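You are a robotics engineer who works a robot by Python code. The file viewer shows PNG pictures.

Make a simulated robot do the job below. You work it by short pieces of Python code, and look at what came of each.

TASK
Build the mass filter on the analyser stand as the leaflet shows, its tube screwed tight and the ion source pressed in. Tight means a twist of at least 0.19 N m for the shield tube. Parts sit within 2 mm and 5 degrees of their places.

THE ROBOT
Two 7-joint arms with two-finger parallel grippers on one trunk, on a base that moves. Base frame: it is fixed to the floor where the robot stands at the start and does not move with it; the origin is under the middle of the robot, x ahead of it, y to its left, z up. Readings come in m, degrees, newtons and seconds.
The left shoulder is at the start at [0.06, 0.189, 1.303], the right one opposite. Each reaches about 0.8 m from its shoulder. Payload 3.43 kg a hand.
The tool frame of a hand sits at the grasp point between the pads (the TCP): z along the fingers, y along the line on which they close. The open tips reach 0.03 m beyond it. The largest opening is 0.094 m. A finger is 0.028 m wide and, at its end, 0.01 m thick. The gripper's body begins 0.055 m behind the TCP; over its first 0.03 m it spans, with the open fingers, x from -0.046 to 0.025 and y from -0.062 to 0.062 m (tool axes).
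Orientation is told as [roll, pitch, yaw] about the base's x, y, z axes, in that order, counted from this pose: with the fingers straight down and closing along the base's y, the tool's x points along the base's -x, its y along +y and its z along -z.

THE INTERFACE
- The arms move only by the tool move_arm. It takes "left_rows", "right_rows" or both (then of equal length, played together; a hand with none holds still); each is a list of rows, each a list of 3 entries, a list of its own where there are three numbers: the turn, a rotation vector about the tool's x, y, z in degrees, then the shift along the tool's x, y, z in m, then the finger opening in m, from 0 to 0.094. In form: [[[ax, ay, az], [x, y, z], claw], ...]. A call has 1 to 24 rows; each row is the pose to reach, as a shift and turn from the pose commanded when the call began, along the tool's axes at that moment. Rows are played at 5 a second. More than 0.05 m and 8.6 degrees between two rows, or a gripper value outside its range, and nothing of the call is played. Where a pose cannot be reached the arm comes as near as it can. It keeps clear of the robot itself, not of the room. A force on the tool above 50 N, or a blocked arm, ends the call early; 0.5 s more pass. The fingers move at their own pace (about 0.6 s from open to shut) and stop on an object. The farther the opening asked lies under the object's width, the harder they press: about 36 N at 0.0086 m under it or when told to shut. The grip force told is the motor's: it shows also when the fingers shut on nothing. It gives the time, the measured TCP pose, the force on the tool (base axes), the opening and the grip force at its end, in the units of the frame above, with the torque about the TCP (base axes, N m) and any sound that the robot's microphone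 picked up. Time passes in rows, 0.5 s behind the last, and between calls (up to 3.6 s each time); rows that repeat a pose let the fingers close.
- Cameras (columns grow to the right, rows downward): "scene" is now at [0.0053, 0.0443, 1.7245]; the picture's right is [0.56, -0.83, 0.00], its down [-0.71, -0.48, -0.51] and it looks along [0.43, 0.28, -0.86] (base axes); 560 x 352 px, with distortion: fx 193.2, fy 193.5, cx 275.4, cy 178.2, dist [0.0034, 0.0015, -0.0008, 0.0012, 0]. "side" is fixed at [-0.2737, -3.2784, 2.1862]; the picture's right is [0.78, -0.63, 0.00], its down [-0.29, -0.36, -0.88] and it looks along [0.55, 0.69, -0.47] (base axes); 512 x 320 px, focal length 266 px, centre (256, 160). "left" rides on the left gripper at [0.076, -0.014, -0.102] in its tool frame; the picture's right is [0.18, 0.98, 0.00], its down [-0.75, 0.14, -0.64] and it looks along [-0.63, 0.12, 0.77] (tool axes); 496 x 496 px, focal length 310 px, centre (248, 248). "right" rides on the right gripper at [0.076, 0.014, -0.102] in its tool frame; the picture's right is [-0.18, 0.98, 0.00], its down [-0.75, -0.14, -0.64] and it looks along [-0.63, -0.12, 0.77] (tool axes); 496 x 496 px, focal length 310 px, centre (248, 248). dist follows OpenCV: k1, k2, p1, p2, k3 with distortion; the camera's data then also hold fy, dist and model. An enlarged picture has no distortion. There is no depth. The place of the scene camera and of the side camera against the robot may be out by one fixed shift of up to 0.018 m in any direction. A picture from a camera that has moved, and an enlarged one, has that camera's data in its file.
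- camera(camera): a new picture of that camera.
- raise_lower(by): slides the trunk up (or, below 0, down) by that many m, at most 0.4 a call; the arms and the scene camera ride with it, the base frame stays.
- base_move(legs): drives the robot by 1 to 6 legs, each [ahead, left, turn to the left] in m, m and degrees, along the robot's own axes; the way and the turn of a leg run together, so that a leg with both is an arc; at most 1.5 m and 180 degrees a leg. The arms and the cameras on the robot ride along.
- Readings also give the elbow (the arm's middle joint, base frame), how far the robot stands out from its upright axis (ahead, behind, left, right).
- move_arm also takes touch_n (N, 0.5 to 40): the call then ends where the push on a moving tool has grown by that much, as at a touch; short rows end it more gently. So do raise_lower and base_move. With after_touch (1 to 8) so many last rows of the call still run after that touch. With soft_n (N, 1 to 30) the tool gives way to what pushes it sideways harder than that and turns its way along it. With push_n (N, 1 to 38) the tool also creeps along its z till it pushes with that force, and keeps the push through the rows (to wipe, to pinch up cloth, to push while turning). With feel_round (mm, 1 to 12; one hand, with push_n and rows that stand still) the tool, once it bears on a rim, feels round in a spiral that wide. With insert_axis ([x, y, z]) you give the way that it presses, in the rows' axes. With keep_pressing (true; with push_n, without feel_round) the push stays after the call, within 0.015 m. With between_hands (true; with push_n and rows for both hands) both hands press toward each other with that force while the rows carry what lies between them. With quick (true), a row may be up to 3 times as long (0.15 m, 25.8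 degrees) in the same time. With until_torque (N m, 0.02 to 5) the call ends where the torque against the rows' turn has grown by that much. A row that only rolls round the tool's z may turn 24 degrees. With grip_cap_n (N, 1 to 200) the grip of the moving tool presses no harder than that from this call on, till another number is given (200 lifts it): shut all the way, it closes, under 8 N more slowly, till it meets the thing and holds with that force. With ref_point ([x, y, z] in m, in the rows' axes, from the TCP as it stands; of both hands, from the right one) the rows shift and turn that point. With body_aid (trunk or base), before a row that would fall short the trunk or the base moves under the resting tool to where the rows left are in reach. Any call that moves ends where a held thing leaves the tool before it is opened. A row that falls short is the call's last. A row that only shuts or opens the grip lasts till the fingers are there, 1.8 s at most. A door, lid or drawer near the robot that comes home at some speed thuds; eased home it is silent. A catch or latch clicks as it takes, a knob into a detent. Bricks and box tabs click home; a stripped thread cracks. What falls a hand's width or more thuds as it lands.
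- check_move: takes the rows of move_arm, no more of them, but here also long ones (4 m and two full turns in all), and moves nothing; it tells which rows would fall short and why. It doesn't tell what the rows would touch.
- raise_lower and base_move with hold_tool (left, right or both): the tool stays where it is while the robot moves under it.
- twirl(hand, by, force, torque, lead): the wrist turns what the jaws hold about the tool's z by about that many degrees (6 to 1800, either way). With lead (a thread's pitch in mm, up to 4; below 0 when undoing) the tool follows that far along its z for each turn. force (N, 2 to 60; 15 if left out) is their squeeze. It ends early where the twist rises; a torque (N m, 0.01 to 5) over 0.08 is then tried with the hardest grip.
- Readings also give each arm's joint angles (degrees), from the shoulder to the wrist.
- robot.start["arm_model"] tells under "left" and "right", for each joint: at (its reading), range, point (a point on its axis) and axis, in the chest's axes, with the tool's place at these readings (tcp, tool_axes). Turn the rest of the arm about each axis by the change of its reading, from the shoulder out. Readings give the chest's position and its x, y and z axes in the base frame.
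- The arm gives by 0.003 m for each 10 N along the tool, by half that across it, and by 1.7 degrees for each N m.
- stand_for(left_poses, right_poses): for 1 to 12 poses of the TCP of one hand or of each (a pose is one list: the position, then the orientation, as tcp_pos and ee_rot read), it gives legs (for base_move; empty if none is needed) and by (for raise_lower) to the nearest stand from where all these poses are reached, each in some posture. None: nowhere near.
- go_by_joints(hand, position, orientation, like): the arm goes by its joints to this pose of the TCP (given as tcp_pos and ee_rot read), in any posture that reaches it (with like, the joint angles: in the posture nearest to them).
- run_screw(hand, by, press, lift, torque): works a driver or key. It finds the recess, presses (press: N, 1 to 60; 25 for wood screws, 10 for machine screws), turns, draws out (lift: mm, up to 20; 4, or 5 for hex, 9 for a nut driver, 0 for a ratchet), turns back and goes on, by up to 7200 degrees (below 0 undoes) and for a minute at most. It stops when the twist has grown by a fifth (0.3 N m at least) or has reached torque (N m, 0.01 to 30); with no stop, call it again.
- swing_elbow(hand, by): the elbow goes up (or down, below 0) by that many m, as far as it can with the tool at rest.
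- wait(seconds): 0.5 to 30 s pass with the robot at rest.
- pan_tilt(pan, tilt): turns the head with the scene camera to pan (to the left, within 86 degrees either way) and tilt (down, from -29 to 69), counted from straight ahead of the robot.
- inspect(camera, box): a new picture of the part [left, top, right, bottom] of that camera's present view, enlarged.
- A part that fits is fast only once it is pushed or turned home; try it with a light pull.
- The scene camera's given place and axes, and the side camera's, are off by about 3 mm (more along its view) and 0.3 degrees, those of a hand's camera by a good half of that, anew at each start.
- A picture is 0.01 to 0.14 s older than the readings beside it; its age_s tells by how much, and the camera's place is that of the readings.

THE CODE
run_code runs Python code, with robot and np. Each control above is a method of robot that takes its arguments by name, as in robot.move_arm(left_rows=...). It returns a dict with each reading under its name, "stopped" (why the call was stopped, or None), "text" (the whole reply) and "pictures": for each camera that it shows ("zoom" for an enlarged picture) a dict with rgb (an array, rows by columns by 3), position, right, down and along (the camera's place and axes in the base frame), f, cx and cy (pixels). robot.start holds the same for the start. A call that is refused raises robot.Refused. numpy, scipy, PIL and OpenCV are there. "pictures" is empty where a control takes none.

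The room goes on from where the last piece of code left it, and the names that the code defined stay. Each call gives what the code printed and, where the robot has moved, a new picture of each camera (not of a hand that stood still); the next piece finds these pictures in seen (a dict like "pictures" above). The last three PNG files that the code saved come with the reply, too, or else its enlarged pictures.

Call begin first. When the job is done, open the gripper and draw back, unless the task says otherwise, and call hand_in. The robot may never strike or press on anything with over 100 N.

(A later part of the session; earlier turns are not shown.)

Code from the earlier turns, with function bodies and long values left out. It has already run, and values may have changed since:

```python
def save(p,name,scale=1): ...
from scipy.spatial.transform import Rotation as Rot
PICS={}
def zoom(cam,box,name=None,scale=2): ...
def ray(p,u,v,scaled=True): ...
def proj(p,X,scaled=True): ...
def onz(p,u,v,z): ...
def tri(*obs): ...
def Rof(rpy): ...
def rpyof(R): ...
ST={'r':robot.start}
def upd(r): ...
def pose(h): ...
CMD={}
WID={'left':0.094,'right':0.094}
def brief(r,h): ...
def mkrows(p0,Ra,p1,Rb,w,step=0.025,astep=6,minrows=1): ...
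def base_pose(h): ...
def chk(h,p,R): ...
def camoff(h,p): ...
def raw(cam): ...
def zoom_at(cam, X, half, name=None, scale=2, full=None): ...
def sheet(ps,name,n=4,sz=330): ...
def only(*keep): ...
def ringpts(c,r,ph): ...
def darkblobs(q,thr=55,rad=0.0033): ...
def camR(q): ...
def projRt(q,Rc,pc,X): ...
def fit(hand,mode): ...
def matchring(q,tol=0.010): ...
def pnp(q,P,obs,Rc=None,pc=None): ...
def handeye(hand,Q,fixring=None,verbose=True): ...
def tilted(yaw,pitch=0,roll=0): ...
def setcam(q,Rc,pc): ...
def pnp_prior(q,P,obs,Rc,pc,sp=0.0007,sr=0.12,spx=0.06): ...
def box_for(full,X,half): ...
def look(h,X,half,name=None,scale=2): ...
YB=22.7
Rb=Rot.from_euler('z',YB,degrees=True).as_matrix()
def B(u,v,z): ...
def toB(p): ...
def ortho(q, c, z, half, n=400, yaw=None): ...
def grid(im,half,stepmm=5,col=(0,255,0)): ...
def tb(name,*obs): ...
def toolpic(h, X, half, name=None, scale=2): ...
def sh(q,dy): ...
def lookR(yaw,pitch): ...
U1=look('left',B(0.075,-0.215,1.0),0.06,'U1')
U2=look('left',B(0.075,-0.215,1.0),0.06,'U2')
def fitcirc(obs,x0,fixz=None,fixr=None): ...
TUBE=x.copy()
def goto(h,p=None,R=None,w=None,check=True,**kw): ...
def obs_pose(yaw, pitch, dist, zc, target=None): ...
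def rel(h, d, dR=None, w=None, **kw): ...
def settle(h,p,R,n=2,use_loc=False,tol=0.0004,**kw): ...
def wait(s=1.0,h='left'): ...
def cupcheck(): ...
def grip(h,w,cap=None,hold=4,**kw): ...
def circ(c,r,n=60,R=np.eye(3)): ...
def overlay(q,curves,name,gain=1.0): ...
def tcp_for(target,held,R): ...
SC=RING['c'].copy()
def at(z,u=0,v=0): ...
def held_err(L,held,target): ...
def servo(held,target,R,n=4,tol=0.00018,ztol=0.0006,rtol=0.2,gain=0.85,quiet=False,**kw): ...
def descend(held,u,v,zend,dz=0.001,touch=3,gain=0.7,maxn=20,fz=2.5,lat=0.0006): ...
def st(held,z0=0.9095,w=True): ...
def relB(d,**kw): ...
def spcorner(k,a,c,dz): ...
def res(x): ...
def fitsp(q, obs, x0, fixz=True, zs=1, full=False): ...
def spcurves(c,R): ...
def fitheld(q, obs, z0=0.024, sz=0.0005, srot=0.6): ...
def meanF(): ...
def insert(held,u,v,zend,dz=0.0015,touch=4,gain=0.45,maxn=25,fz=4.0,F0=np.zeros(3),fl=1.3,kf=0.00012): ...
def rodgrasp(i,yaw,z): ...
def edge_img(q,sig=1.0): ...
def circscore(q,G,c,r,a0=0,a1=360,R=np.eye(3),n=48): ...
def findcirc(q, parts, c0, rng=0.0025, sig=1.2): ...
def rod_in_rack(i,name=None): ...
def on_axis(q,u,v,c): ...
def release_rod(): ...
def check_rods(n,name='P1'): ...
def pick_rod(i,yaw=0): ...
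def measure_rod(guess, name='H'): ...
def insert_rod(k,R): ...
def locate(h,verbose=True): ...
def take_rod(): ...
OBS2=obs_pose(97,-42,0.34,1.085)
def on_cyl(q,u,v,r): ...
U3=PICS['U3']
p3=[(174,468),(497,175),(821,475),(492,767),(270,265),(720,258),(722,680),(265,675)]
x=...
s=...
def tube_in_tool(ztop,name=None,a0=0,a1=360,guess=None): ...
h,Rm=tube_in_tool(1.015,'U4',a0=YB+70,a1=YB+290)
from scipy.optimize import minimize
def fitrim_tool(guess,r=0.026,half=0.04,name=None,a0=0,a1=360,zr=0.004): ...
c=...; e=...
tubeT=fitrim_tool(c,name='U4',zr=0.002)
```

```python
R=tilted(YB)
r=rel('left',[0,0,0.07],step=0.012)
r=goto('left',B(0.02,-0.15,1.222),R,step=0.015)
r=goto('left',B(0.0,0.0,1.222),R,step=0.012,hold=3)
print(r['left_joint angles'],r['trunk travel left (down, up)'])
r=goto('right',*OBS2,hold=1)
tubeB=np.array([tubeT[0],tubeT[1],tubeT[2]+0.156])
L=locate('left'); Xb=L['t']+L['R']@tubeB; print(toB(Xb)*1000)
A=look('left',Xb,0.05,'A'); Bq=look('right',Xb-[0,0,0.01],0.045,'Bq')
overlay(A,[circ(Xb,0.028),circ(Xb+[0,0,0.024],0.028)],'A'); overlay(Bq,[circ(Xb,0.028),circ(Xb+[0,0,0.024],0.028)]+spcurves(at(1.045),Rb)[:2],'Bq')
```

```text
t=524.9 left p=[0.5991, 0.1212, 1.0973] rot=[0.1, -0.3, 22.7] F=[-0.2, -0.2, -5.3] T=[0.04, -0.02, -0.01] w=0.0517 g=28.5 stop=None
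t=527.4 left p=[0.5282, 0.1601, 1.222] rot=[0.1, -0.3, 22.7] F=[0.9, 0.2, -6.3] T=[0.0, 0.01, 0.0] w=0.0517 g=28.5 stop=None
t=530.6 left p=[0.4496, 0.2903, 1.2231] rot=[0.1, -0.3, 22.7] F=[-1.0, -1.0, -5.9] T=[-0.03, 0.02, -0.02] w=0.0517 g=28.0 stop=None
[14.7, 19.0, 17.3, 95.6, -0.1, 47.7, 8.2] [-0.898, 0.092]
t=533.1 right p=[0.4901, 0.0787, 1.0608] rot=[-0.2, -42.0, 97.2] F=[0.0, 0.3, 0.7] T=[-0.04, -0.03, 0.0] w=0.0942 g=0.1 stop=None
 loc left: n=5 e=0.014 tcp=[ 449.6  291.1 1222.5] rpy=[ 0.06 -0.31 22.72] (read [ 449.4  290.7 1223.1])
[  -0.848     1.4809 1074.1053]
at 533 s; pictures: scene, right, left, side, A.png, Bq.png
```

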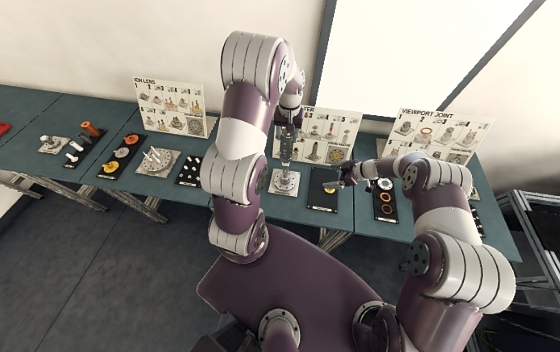

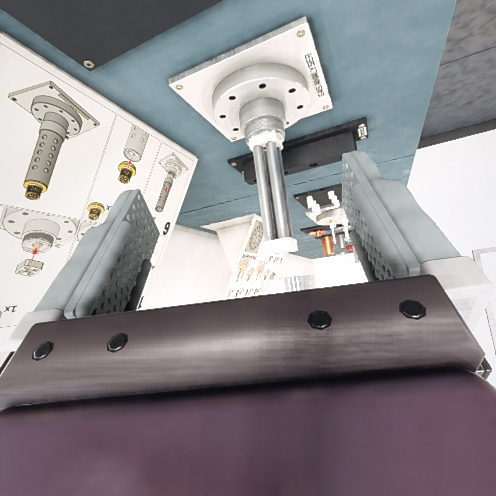

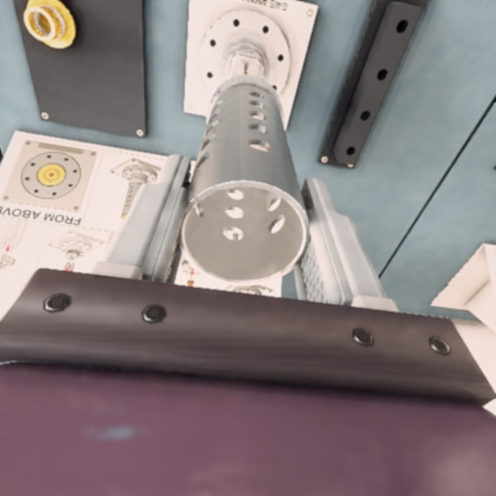

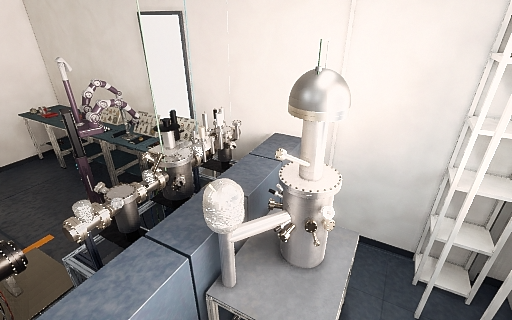

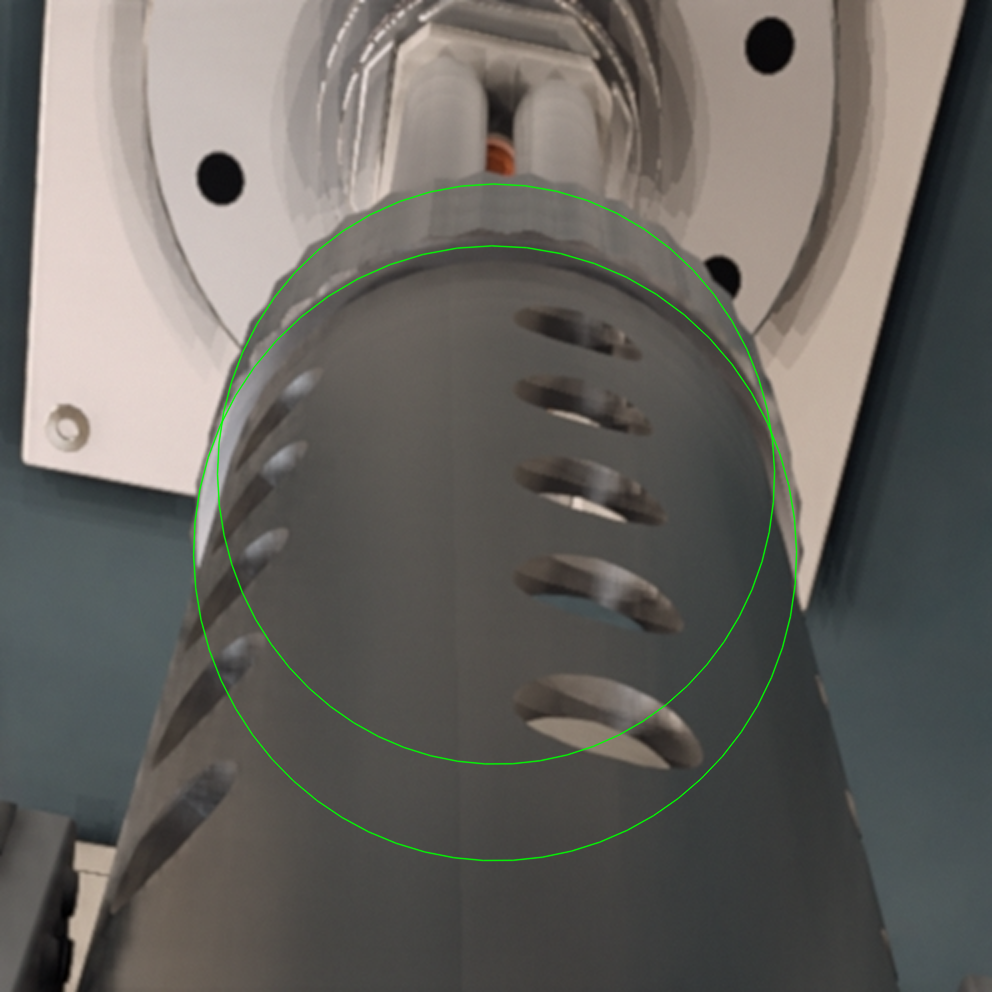

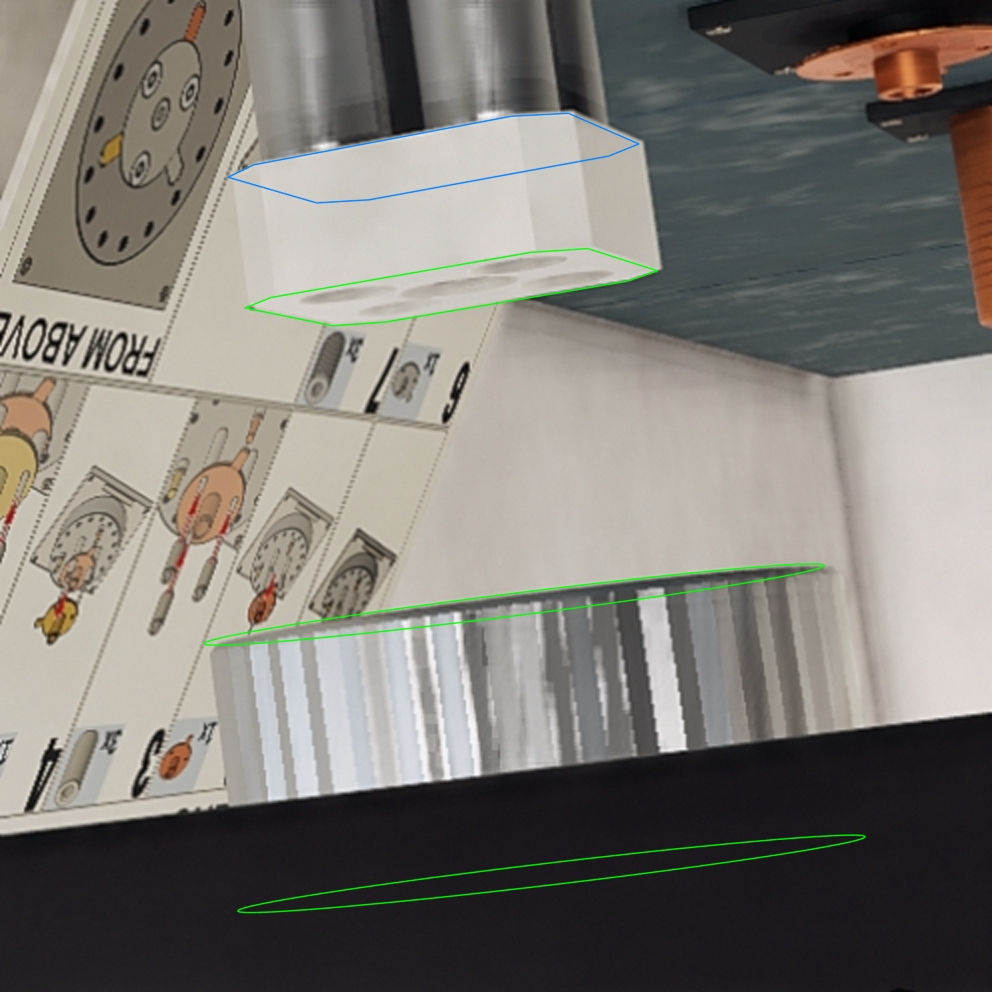

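```python
tubeB=np.array([0.00045,0.00005,0.1484])
def align_R(axis_tool,R):
    a=R@axis_tool/np.linalg.norm(axis_tool); v=np.cross(a,[0,0,-1.]); return Rot.from_rotvec(v).as_matrix()@R
RT_=align_R(tubeB-tubeT,tilted(YB)); print(rpyof(RT_))
F0=np.array([0,0,-5.3])
L=servo(tubeB,at(1.055),RT_,touch_n=4,rtol=0.3,tol=0.0007,ztol=0.002,gain=0.7,n=4)
Bq=look('right',at(1.05),0.045,'Bq')
Xb=L['t']+L['R']@tubeB
overlay(Bq,[circ(Xb,0.0283),circ(Xb+[0,0,0.024],0.0283)]+spcurves(at(1.045),Rb)[:2],'Bq')
def lower(held,zend,dz,u=0,v=0,touch=3,F0=F0):
    while True:
        L=locate('left',False); X=L['t']+L['R']@held; e=at(zend,u,v)-X
        print(f'  n={L["n"]} uvz',(toB(X)*1000).round(2),'rpy',rpyof(L['R']).round(2),'F',((meanF()-F0)@Rb).round(1))
        if e[2]>-0.001: return True
        r=rel('left',[e[0]*0.5,e[1]*0.5,max(e[2],-dz)],hold=3,verbose=False,step=0.003,touch_n=touch)
        if r['stopped']: print('  touch',r['left_force']); return False
ok=lower(tubeB,1.03,0.006) and lower(tubeB,0.922,0.018)
L=locate('left'); Xb=L['t']+L['R']@tubeB
C=look('right',at(0.915),0.04,'C'); overlay(C,[circ(Xb,0.0283),circ(Xb+[0,0,0.024],0.0283)],'C')
```

```text
[-0.0638 -0.2912 22.7002]
  n=5 err uvz [-1.641   1.6544 19.1385] rot [ 0.1224 -0.0159  0.019 ] F [-0.2, -0.7, -4.7]
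  n=5 err uvz [-0.128  -1.1807 -1.3223] rot [ 0.0716  0.0311 -0.0156] F [0.4, -0.5, -5.4]
  n=5 err uvz [ 0.0182  0.2548 -0.0614] rot [0.0899 0.0544 0.0123] F [0.3, 0.0, -5.1]
  n=5 uvz [   0.02    0.25 1054.94] rpy [ 0.03 -0.24 22.71] F [ 0.1 -0.3 -0.3]
  n=5 uvz [   0.09   -0.39 1049.36] rpy [-0.02 -0.29 22.71] F [-0.  -0.1  0.1]
  n=5 uvz [   0.83    0.08 1042.18] rpy [ 0.04 -0.31 22.72] F [0.2 0.5 0.2]
  n=5 uvz [  -0.91   -0.52 1037.22] rpy [-0.03 -0.29 22.7 ] F [-0.2 -0.2 -0.2]
  n=5 uvz [   0.56    0.18 1031.64] rpy [ 0.03 -0.27 22.72] F [ 0.  -0.  -0.2]
  n=5 uvz [   0.34    0.41 1030.39] rpy [ 0.03 -0.29 22.73] F [ 0.1  0.2 -0.1]
  n=5 uvz [   0.34    0.41 1030.39] rpy [ 0.03 -0.29 22.73] F [ 0.1  0.2 -0.1]
  n=5 uvz [  -0.91   -0.27 1012.  ] rpy [ 0.02 -0.31 22.71] F [-0.2 -0.3 -0.4]
  n=5 uvz [ -0.46   0.09 994.62] rpy [ 0.05 -0.33 22.72] F [ 0.3  0.1 -0.2]
  n=5 uvz [  0.97   0.36 975.15] rpy [-0.01 -0.27 22.71] F [-0.  -0.  -0.3]
  n=5 uvz [ -0.1   -0.83 958.31] rpy [ 0.02 -0.32 22.71] F [-0.1 -0.  -0.3]
  n=5 uvz [  0.36  -1.44 939.1 ] rpy [ 0.02 -0.28 22.71] F [ 0.5 -0.1 -0.2]
  n=5 uvz [  0.05   1.17 922.21] rpy [-0.01 -0.2  22.71] F [ 0.2 -0.2 -0.5]
at 555 s; pictures: scene, left, side, Bq.png, C.png
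```

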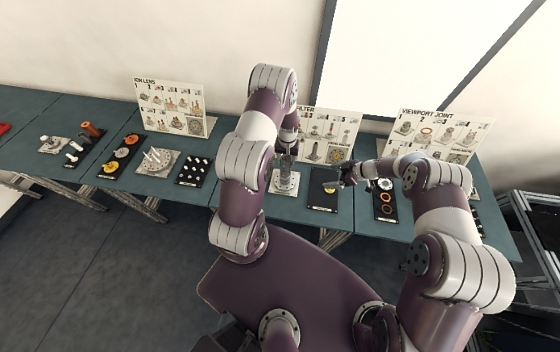

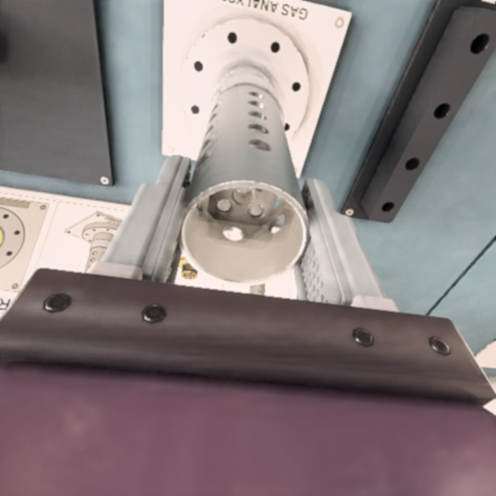

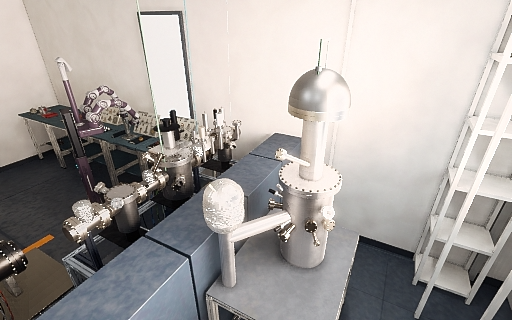

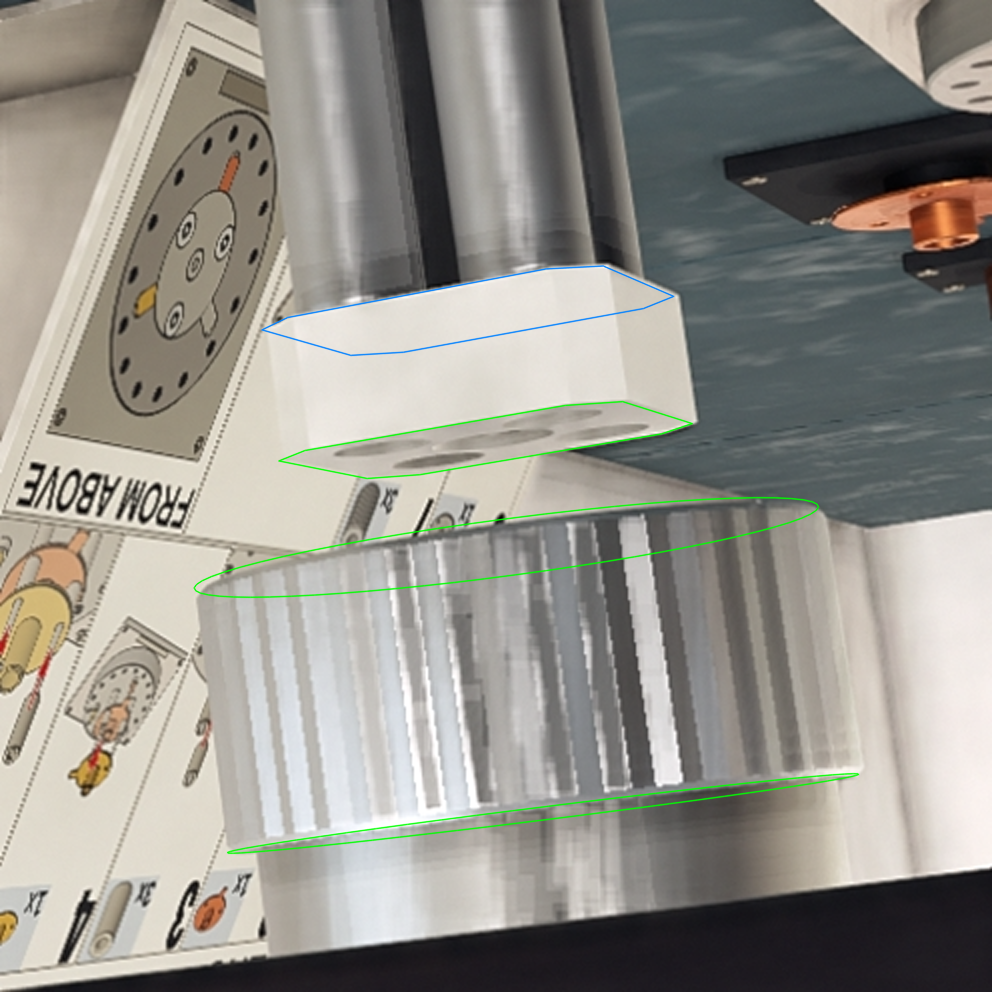

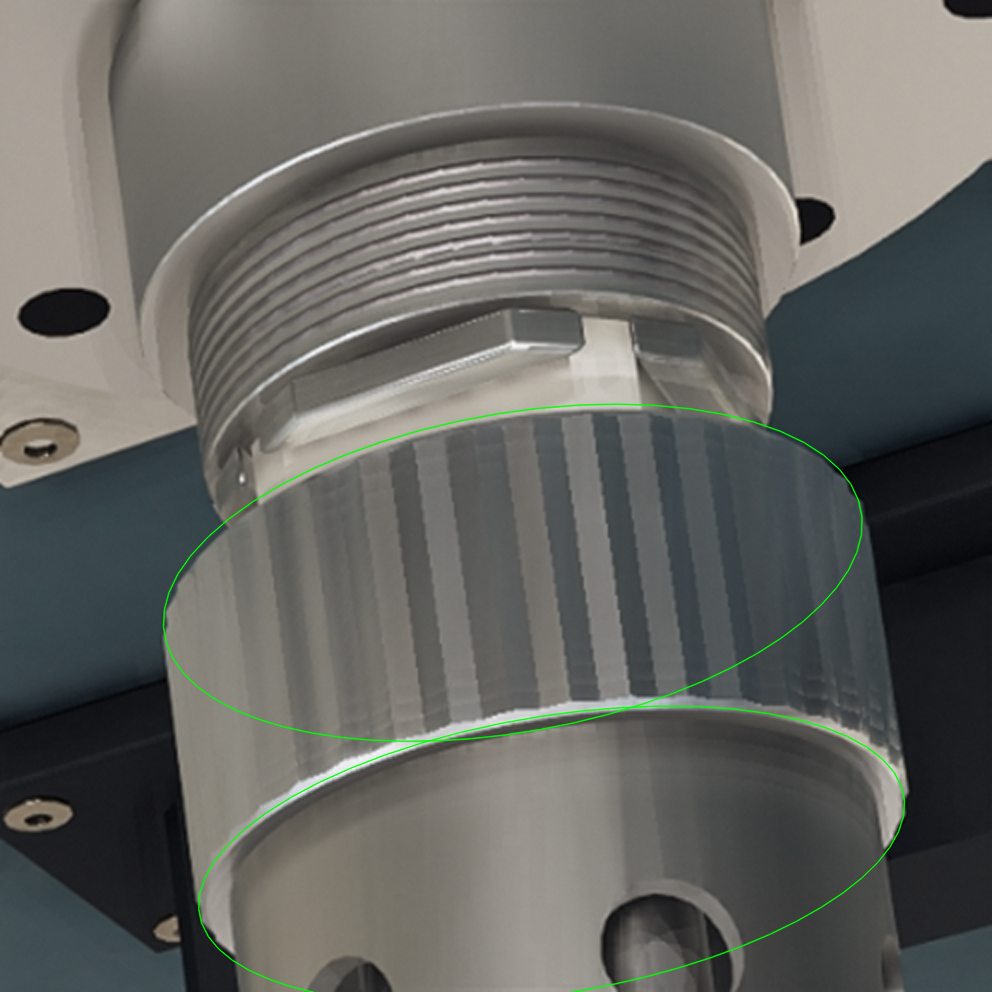

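```python
L=servo(tubeB,at(0.918),RT_,touch_n=3,rtol=0.4,tol=0.0005,ztol=0.001,gain=0.6,n=3)
L=insert(tubeB,0.0,0.0,0.897,F0=F0,fz=4.0,fl=1.0,touch=5,maxn=22)
print(ST['r']['text'])
C=look('right',at(0.91),0.04,'C')
```

```text
n=5 err uvz [0.0464 1.1694 4.2132] rot [0.0581 0.0937 0.0119] F [-0.7, -0.4, -5.7]
  n=5 err uvz [-0.2578 -0.0642  0.8988] rot [ 0.1047 -0.0329  0.0024] F [0.8, 0.2, -4.7]
  n=5 uvz [ -0.26  -0.06 918.9 ] rpy [ 0.04 -0.32 22.7 ] F [-0.4 -0.3 -0.2]
  n=5 uvz [ -0.57   0.15 917.56] rpy [ 0.04 -0.26 22.71] F [ 0.1 -0.1  0.1]
  n=6 uvz [ -0.24  -0.28 915.3 ] rpy [ 0.04 -0.33 22.69] F [ 0.2  0.  -0.2]
  n=6 uvz [  0.67   0.26 913.83] rpy [ 0.   -0.33 22.68] F [-0.1 -0.  -0.1]
  n=6 uvz [  0.58  -0.95 911.74] rpy [ 0.11 -0.16 22.73] F [-0.5  1.  -0.1]
  n=6 uvz [  1.03  -0.79 910.87] rpy [-0.12 -0.05 22.76] F [-0.4  0.9 -0.3]
  n=6 uvz [  0.88  -0.64 910.04] rpy [-0.16 -0.22 22.75] F [-0.4  0.3  0.5]
  n=5 uvz [  0.03  -0.21 909.15] rpy [-0.3  -0.24 22.73] F [ 0.  -0.2  0.2]
  n=6 uvz [  0.57  -0.31 907.24] rpy [-0.22 -0.21 22.72] F [-0.1  0.1  0. ]
  n=5 uvz [ -0.16  -0.06 905.  ] rpy [-0.35 -0.21 22.72] F [-0.3 -0.  -0.2]
  n=6 uvz [  0.36  -0.14 904.04] rpy [-0.25 -0.32 22.69] F [ 0.   0.  -0.4]
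  n=5 uvz [  0.02  -0.04 902.62] rpy [-0.07 -0.33 22.7 ] F [ 0.5 -1.  -0.6]
  n=5 uvz [  0.02  -0.04 902.63] rpy [-0.06 -0.33 22.71] F [ 1.1 -1.3 -0.5]
  n=5 uvz [ -0.01  -0.03 902.64] rpy [-0.06 -0.36 22.72] F [-2.   1.7  2.5]
  n=5 uvz [ -0.01  -0.04 902.65] rpy [-0.05 -0.37 22.71] F [ 1.  -0.2  2.8]
  n=5 uvz [ -0.01  -0.03 902.65] rpy [-0.05 -0.37 22.71] F [ 1.9 -0.4  5.4]
  n=5 uvz [ -0.01  -0.03 902.64] rpy [-0.05 -0.37 22.72] F [ 2.2 -0.9  6. ]
  n=5 uvz [ -0.01  -0.03 902.64] rpy [-0.05 -0.37 22.72] F [ 2.9 -0.5  5.7]
  n=5 uvz [ -0.01  -0.03 902.64] rpy [-0.05 -0.36 22.71] F [-0.1 -1.1  5.5]
  n=5 uvz [ -0.01  -0.02 902.65] rpy [-0.05 -0.36 22.72] F [-1.2 -1.1  5.9]
  n=5 uvz [ -0.01  -0.02 902.65] rpy [-0.04 -0.36 22.72] F [-1.8  1.8  5.9]
  n=5 uvz [ -0.01  -0.01 902.65] rpy [-0.06 -0.37 22.7 ] F [0.5 0.2 5.2]
clock: 586.7
left_tcp_pos: [0.4512, 0.2898, 1.0496]
left_ee_rot: [-0.2, -0.4, 22.6]
left_force: [1.1, 0.7, 0.2]
left_mean force: [0.39, 0.33, -0.06]
left_torque: [0.23, 0.08, 0.0]
left_width: 0.0514
left_grip_force: 28.8
left_joint angles: [14.5, 37.3, 27.7, 90.1, 0.0, 24.5, 8.2]
left_elbow: [0.3076, 0.2507, 1.4844]
right_tcp_pos: [0.49, 0.0787, 1.0607]
right_ee_rot: [-0.2, -42.0, 97.2]
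right_force: [-0.8, -0.6, 1.3]
right_mean force: [0.05, 0.04, -0.15]
right_torque: [-0.03, 0.01, -0.04]
right_width: 0.0942
right_grip_force: 0.0
right_joint angles: [-16.3, 47.6, 36.0, 61.5, 63.2, 47.7, -130.8]
right_elbow: [0.3273, -0.1096, 1.4159]
left joints allow a turn about the tool's z of: [180.0, -160.0]
trunk travel left (down, up): [-0.898, 0.092]
robot x, y, heading: [0.0022, 0.0004, 0.0]
stands out: [0.561, 0.23, 0.345, 0.269]
chest position: [0.0035, 0.0016, 1.3257]
chest axes: [[1.0, 0.0, -0.0025], [0.0, 1.0, -0.0008], [0.0025, 0.0008, 1.0]]
head pan, tilt: [33.8, 59.1]
at 587 s; pictures: scene, left, side, C.png
```

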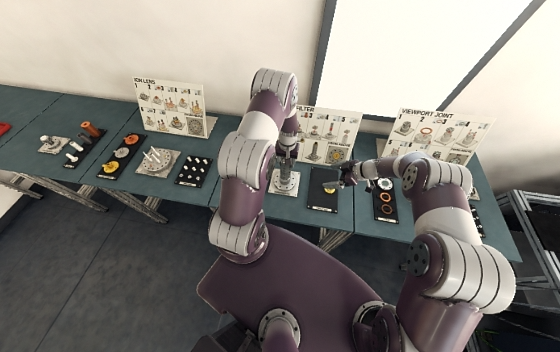

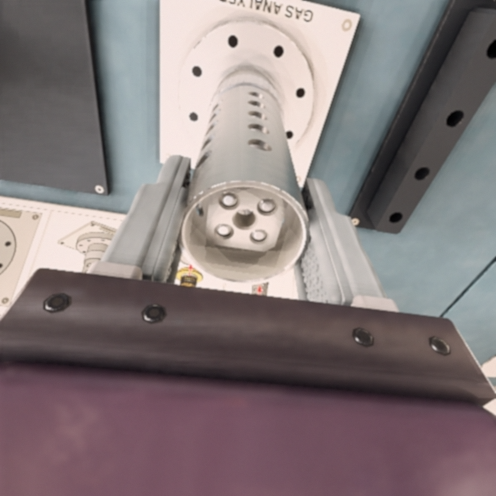

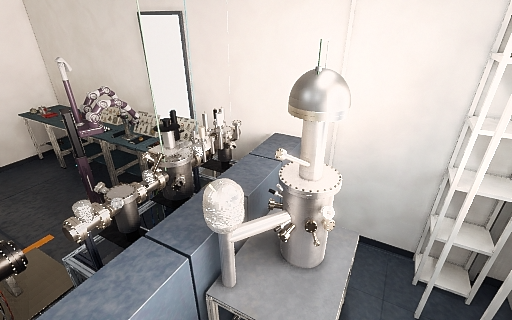

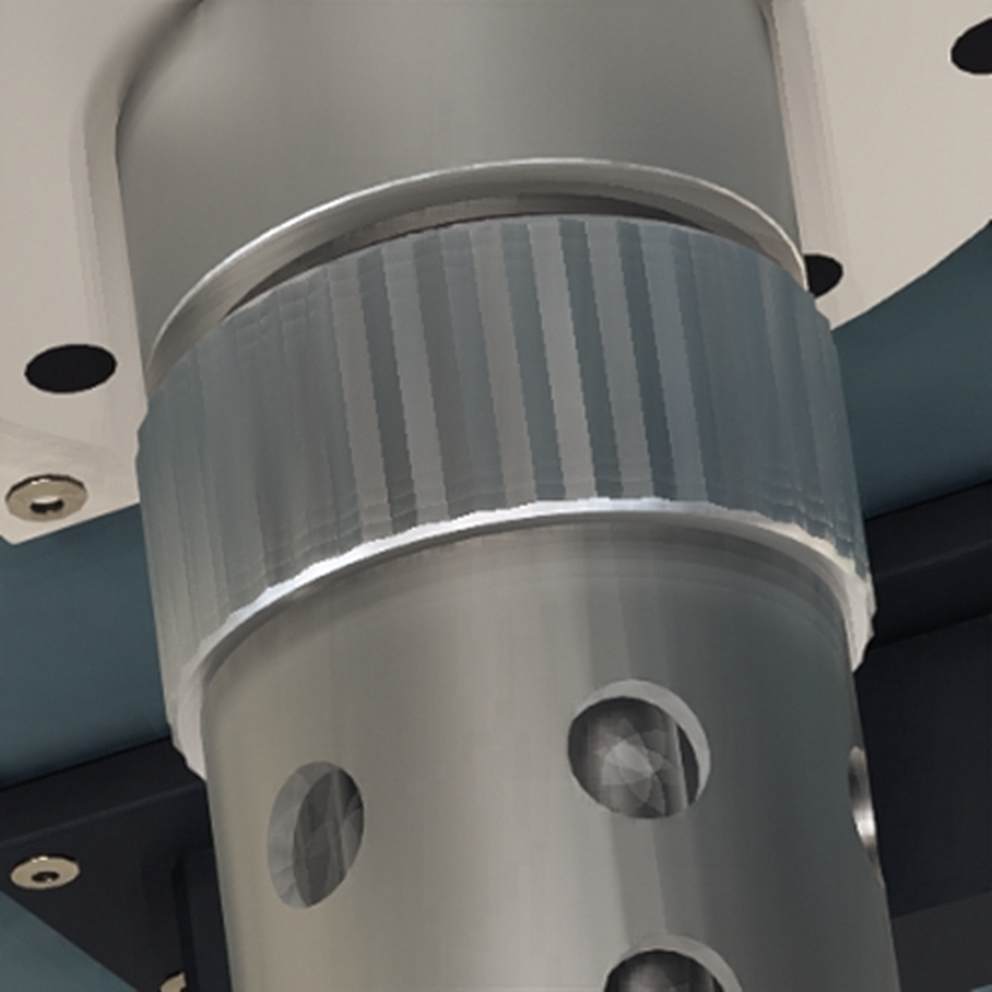

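```python
def tube_height(name=None):
    q=look('right',at(0.91),0.04); G=edge_img(q,1.0); a0=np.degrees(np.arctan2(*(q['position']-SC)[1::-1]))
    zs=np.arange(0.915,0.930,0.00005); sc=[circscore(q,G,at(z),0.026,a0-45,a0+45) for z in zs]
    zs2=np.arange(0.8985,0.906,0.00005)
    if name: overlay(q,[],name)
    L=locate('left',False); g=L['R'].T@(at(1.056)-L['t'])
    c=fitrim_tool(g,zr=0.004); X=L['t']+L['R']@c
    print('tube top (left cam) uvz',toB(X)*1000,' knurl top edge (right cam)',zs[int(np.argmax(sc))]*1000); return X
X0=tube_height()
r=upd(robot.twirl(hand='left',by=360,force=15,lead=1.5)); CMD.pop('left',None)
print(r['text']); WID['left']=r['left_width']
X1=tube_height('C')
```

```text
rim in tool [-6.0665  0.8767 -0.2649] score 6.027133846574807
tube top (left cam) uvz [   5.5564    0.9675 1051.3483]  knurl top edge (right cam) 925.4499999999989
clock: 611.7
left_tcp_pos: [0.4508, 0.291, 1.0487]
left_ee_rot: [-0.1, -0.4, 22.3]
left_force: [-0.3, -0.2, -0.2]
left_mean force: [-0.33, -0.24, -0.08]
left_torque: [0.0, -0.01, 0.0]
left_width: 0.0658
left_grip_force: 0.1
left_joint angles: [14.6, 36.3, 30.4, 88.0, 0.0, 24.8, 7.7]
left_elbow: [0.3019, 0.251, 1.487]
right_tcp_pos: [0.4899, 0.0787, 1.0608]
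right_ee_rot: [-0.2, -42.0, 97.2]
right_force: [0.0, -0.5, -0.3]
right_mean force: [0.04, 0.44, 0.18]
right_torque: [-0.02, -0.03, -0.02]
right_width: 0.0942
right_grip_force: 0.1
right_joint angles: [-16.3, 47.7, 36.0, 61.5, 63.2, 47.7, -130.8]
right_elbow: [0.3273, -0.1096, 1.4159]
trunk travel left (down, up): [-0.898, 0.092]
robot x, y, heading: [0.0022, 0.0004, 0.0]
stands out: [0.561, 0.23, 0.345, 0.269]
chest position: [0.0032, 0.0016, 1.3257]
chest axes: [[1.0, 0.0, -0.0022], [0.0, 1.0, -0.0008], [0.0022, 0.0008, 1.0]]
head pan, tilt: [33.8, 59.1]
fingers rolled: 360.0
strokes: 4
  rim in tool [-0.3465 -0.2014 -7.952 ] score 5.681935851516786
tube top (left cam) uvz [   0.0945    0.1266 1056.6804]  knurl top edge (right cam) 923.949999999999
at 612 s; pictures: scene, left, side, C.png
```

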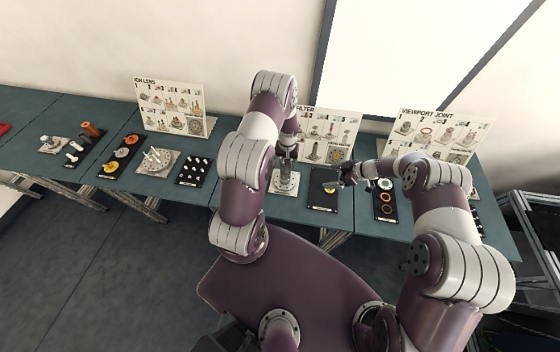

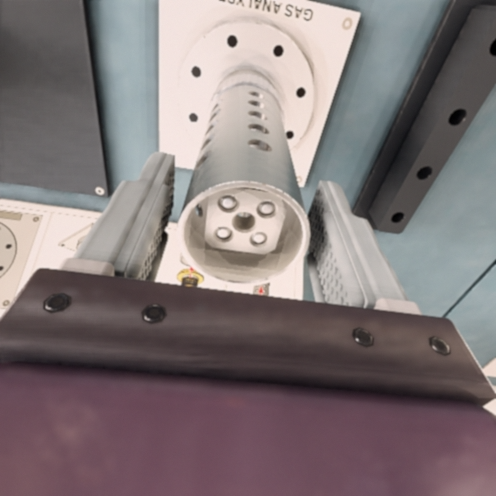

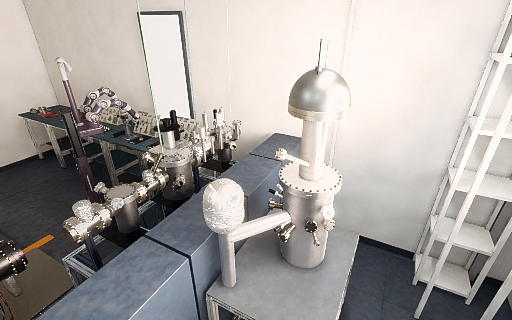

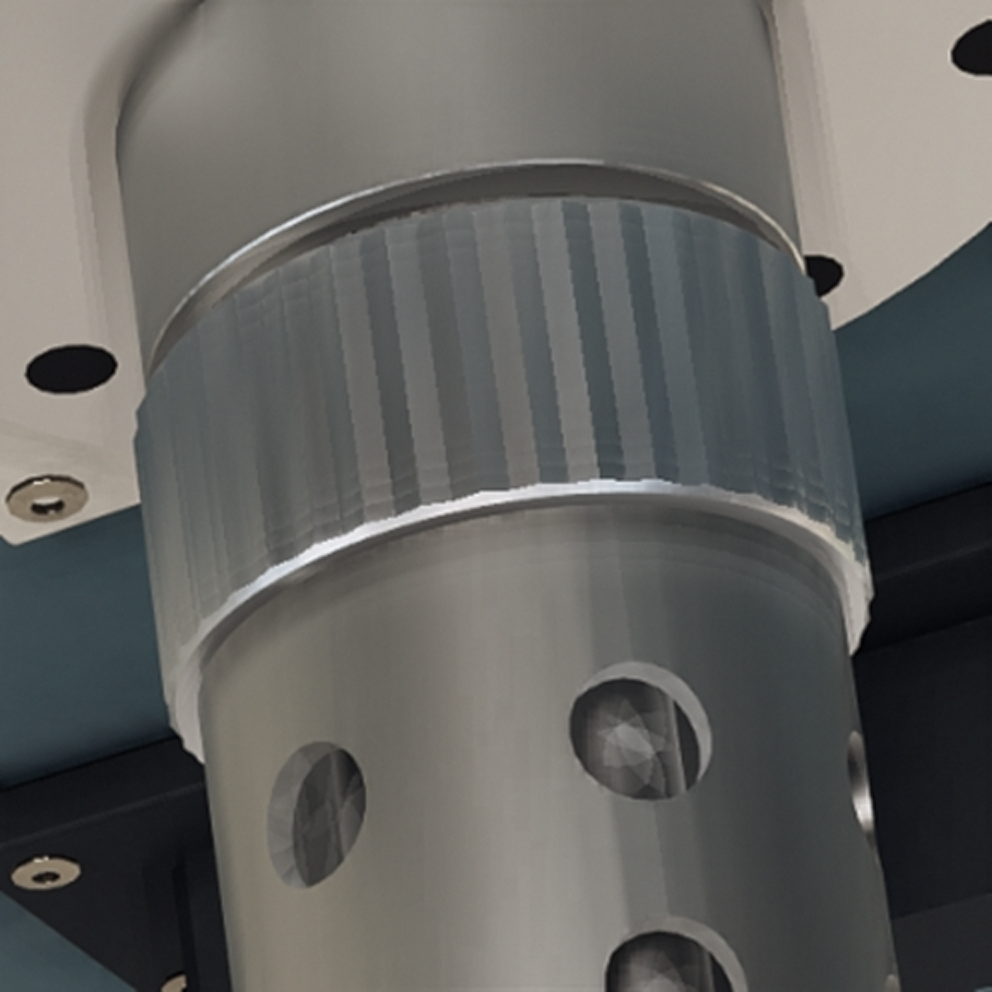

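```python
r=upd(robot.twirl(hand='left',by=540,force=15,lead=1.5)); CMD.pop('left',None)
print(brief(r,'left'),r['text'][-120:]); WID['left']=r['left_width']
X1=tube_height('C')
q=look('right',at(0.899)+[0,-0.02,0],0.022,'D')
```

```text
t=648.2 left p=[0.4527, 0.2907, 1.047] rot=[-0.1, -0.8, 22.1] F=[0.3, -0.2, 0.3] T=[0.01, 0.0, -0.01] w=0.0664 g=0.2 stop=None 0.0, -0.0022], [0.0, 1.0, -0.0008], [0.0022, 0.0008, 1.0]]
head pan, tilt: [33.8, 59.1]
fingers rolled: 540.0
strokes: 5
  rim in tool [-2.1903 -0.3142 -3.5426] score 4.789913076792777
tube top (left cam) uvz [   2.2239   -0.0858 1050.731 ]  knurl top edge (right cam) 921.6499999999993
at 648 s; pictures: scene, side, C.png, D.png
```

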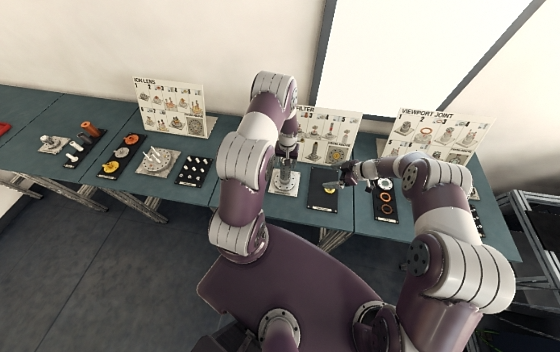

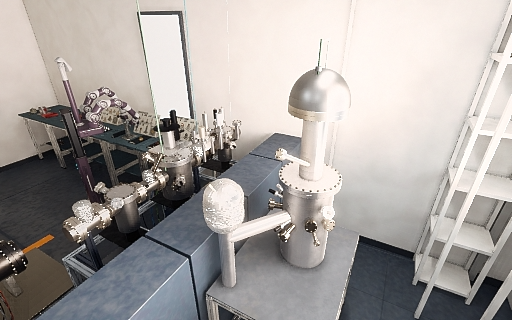

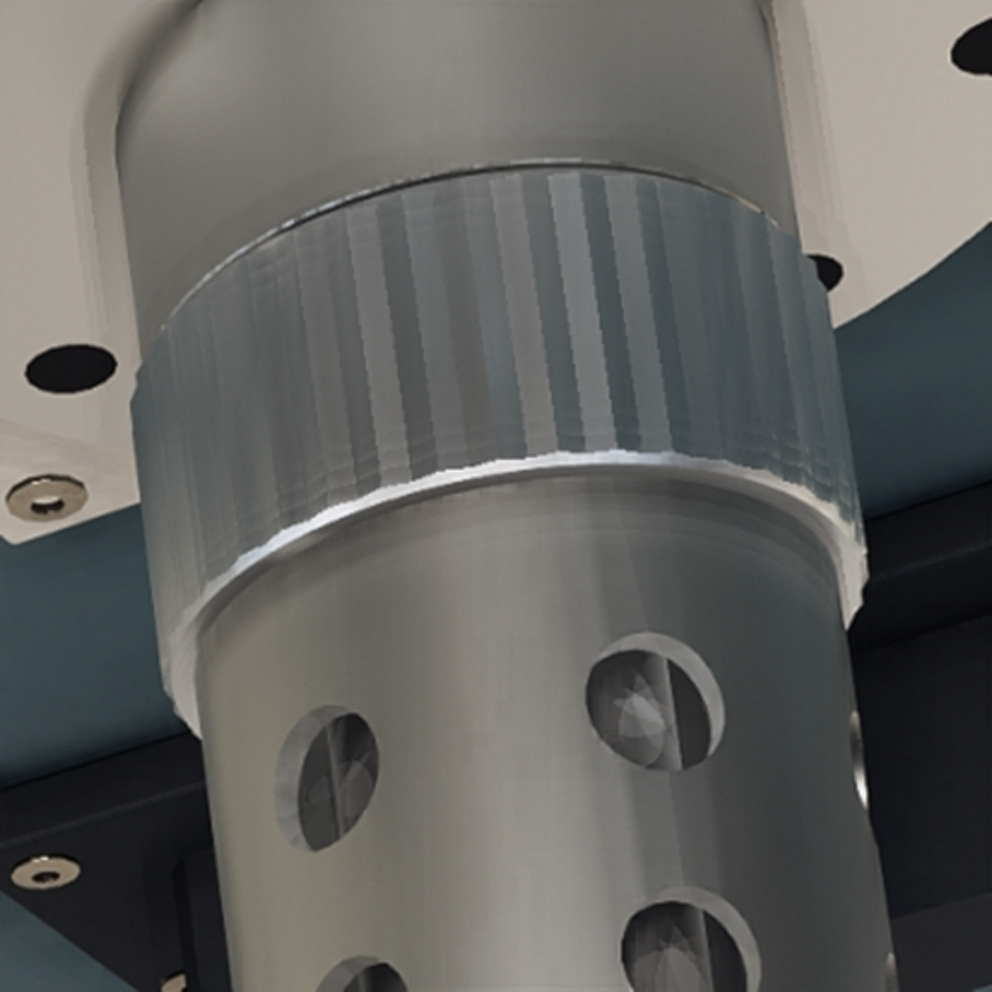

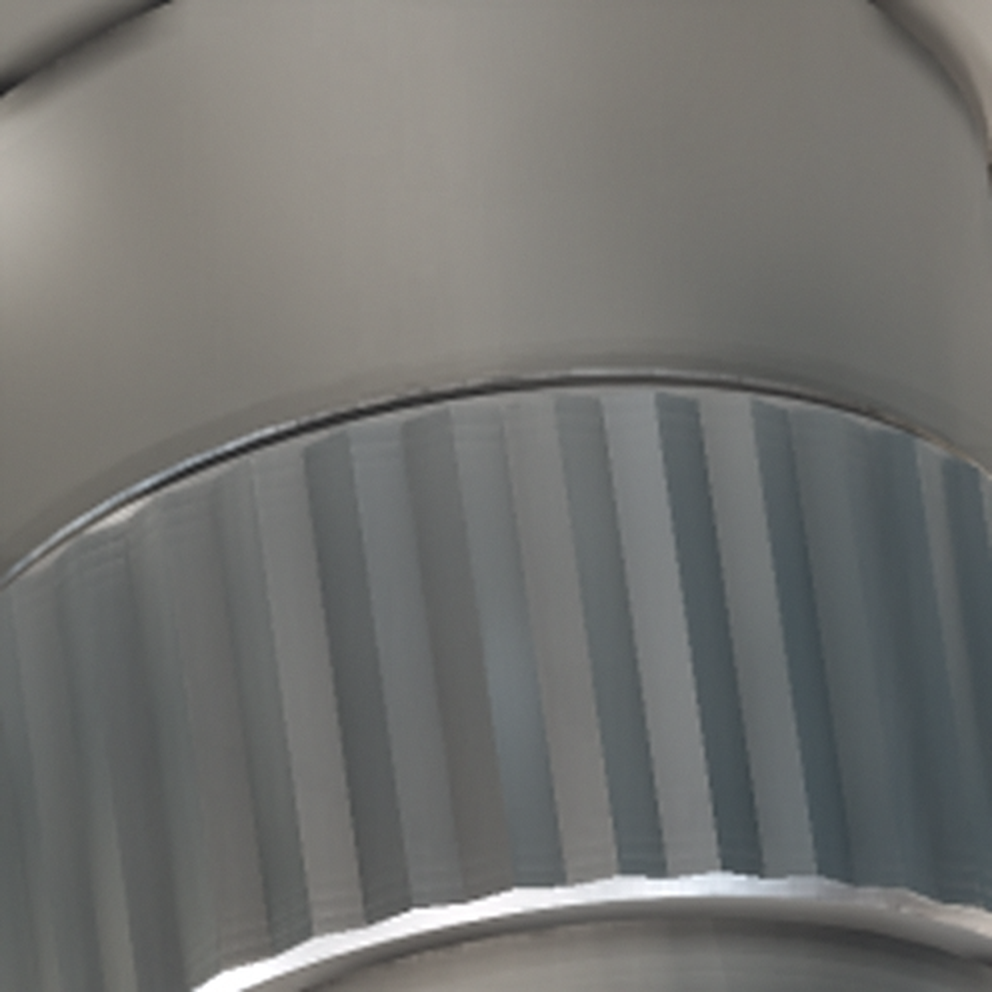

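```python
WID['left']=0.068
def recentre(yaw):
    R=tilted(YB+yaw)
    r=goto('left',at(1.047),R,astep=8,hold=1,verbose=False)
    return servo(np.array([0,-0.0002,0]),at(1.047),R,n=3,tol=0.0005,ztol=0.0015,rtol=0.35,gain=0.65,touch_n=4)
def tz(n=5):
    T=[]
    for i in range(n):
        r=upd(robot.wait(seconds=0.5)); T.append(r['left_torque'])
    T=np.array(T); return T.mean(0),T[:,2]
def turn(deg,per,until):
    n=int(round(abs(deg)/per)); rows=[[[0,0,np.sign(deg)*per*(i+1)],[0,0,0.0015*np.sign(deg)*per*(i+1)/360],0.0] for i in range(n)]
    y0=ST['r']['left_ee_rot'][2]
    r=upd(robot.move_arm(left_rows=rows,until_torque=until)); CMD.pop('left',None)
    print('turned %.1f'%(y0-r['left_ee_rot'][2]),brief(r,'left'),[l for l in r['text'].split('\n') if 'sound' in l or 'heard' in l]); return r
L=recentre(75)
r=grip('left',0.0,cap=14,hold=7)
print(tz(3))
for k in range(2):
    r=turn(72,3,0.10)
    if r['stopped']: break
print(tz(4))
```

```text
n=6 err uvz [-0.6569 -0.0909 -1.2573] rot [ 0.191  -0.0262  0.0794] F [-0.2, -0.6, 0.1]
  n=6 err uvz [0.0891 0.1165 0.9733] rot [ 0.1912 -0.0215 -0.0796] F [0.1, 0.5, -0.3]
t=654.3 left p=[0.4519, 0.2918, 1.0474] rot=[-0.1, -0.2, 97.6] F=[2.6, 0.8, 0.4] T=[0.06, -0.03, -0.01] w=0.0515 g=14.7 stop=None
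(array([ 0.0233, -0.02  , -0.0067]), array([-0.03, -0.01,  0.02]))
turned 71.8 t=661.0 left p=[0.4521, 0.2914, 1.0461] rot=[0.0, -0.2, 25.8] F=[1.1, -0.2, 0.0] T=[0.01, -0.03, 0.03] w=0.0515 g=13.8 stop=None []
turned 72.0 t=666.1 left p=[0.4521, 0.291, 1.0458] rot=[0.0, -0.1, -46.2] F=[-2.2, -0.5, -0.2] T=[0.01, -0.01, 0.02] w=0.0515 g=14.2 stop=None []
(array([ 0.045, -0.025, -0.01 ]), array([-0.02, -0.03,  0.  ,  0.01]))
at 668 s; pictures: scene, left, side, 1336_zoom.png, 1339_zoom.png
```

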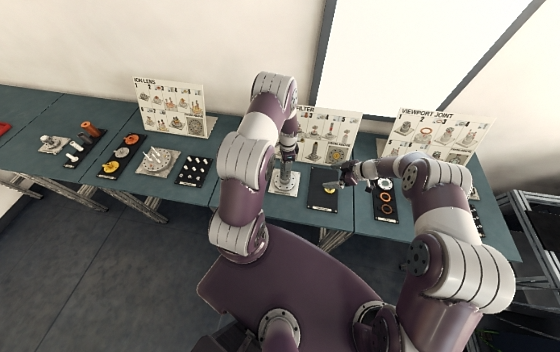

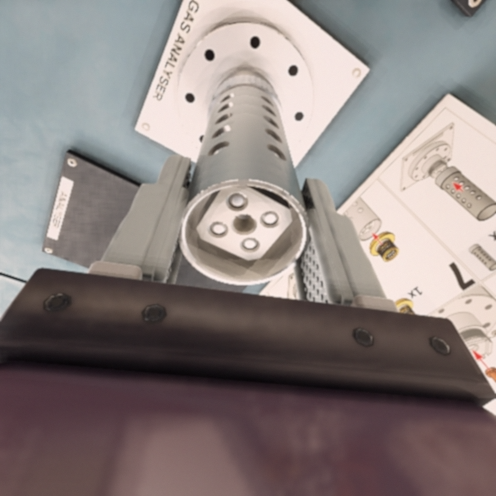

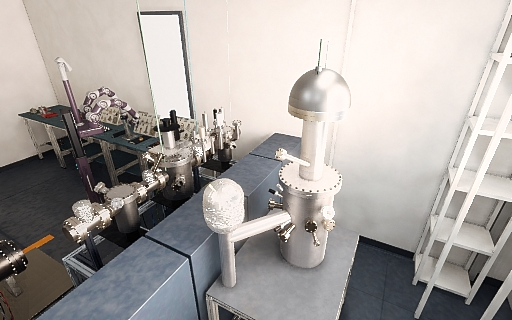

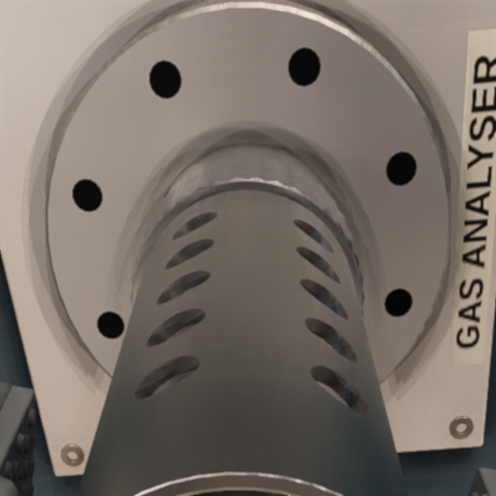

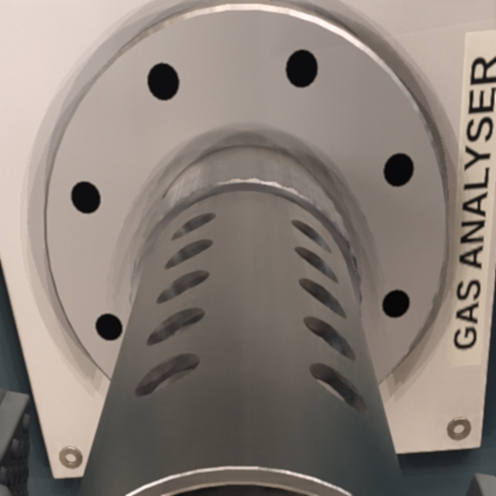

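```python
r=robot.wait(seconds=1.0)
print(r['text'])
```

```text
clock: 669.1
left_tcp_pos: [0.4521, 0.291, 1.0458]
left_ee_rot: [0.0, -0.1, -46.2]
left_force: [-2.2, -0.1, -0.1]
left_mean force: [-1.67, -0.56, 0.27]
left_torque: [-0.01, -0.03, -0.02]
left_width: 0.0515
left_grip_force: 14.0
left_joint angles: [14.5, 35.9, 32.3, 86.0, 0.0, 25.7, -60.7]
left_elbow: [0.3023, 0.2525, 1.4851]
right_tcp_pos: [0.4897, 0.0786, 1.0609]
right_ee_rot: [-0.2, -42.0, 97.2]
right_force: [-0.3, -0.3, 0.2]
right_mean force: [0.13, -0.28, -0.27]
right_torque: [-0.02, -0.03, -0.04]
right_width: 0.0942
right_grip_force: 0.1
right_joint angles: [-16.3, 47.7, 36.0, 61.4, 63.1, 47.7, -130.8]
right_elbow: [0.3273, -0.1096, 1.4159]
trunk travel left (down, up): [-0.898, 0.092]
robot x, y, heading: [0.0022, 0.0004, 0.0]
stands out: [0.561, 0.23, 0.359, 0.269]
chest position: [0.0025, 0.0011, 1.3263]
chest axes: [[1.0, 0.0, -0.0019], [0.0, 1.0, -0.0007], [0.0019, 0.0007, 1.0]]
head pan, tilt: [33.8, 59.1]
at 669 s; pictures: scene, side
```

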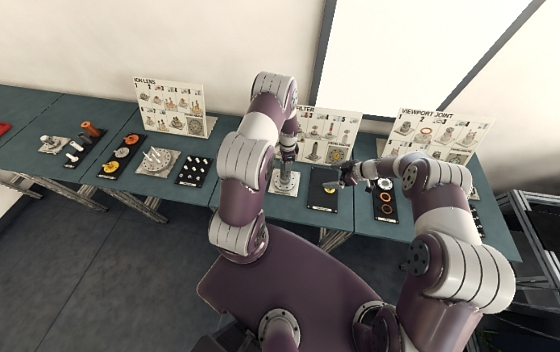

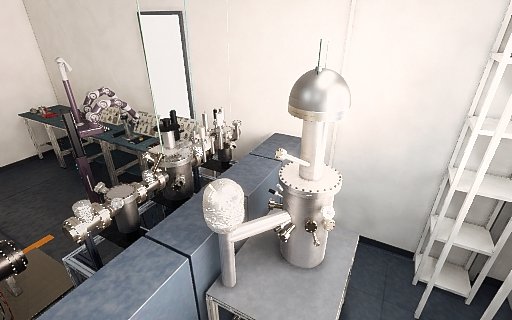

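```python
print(tube_height('th.png'))
```

```text
  rim in tool [ 0.0591 -0.0344 -7.4854] score 6.383998282059809
tube top (left cam) uvz [   0.1914    0.5079 1054.4698]  knurl top edge (right cam) 921.0999999999993
[0.452  0.291  1.0545]
at 669 s; pictures: th.png.png
```

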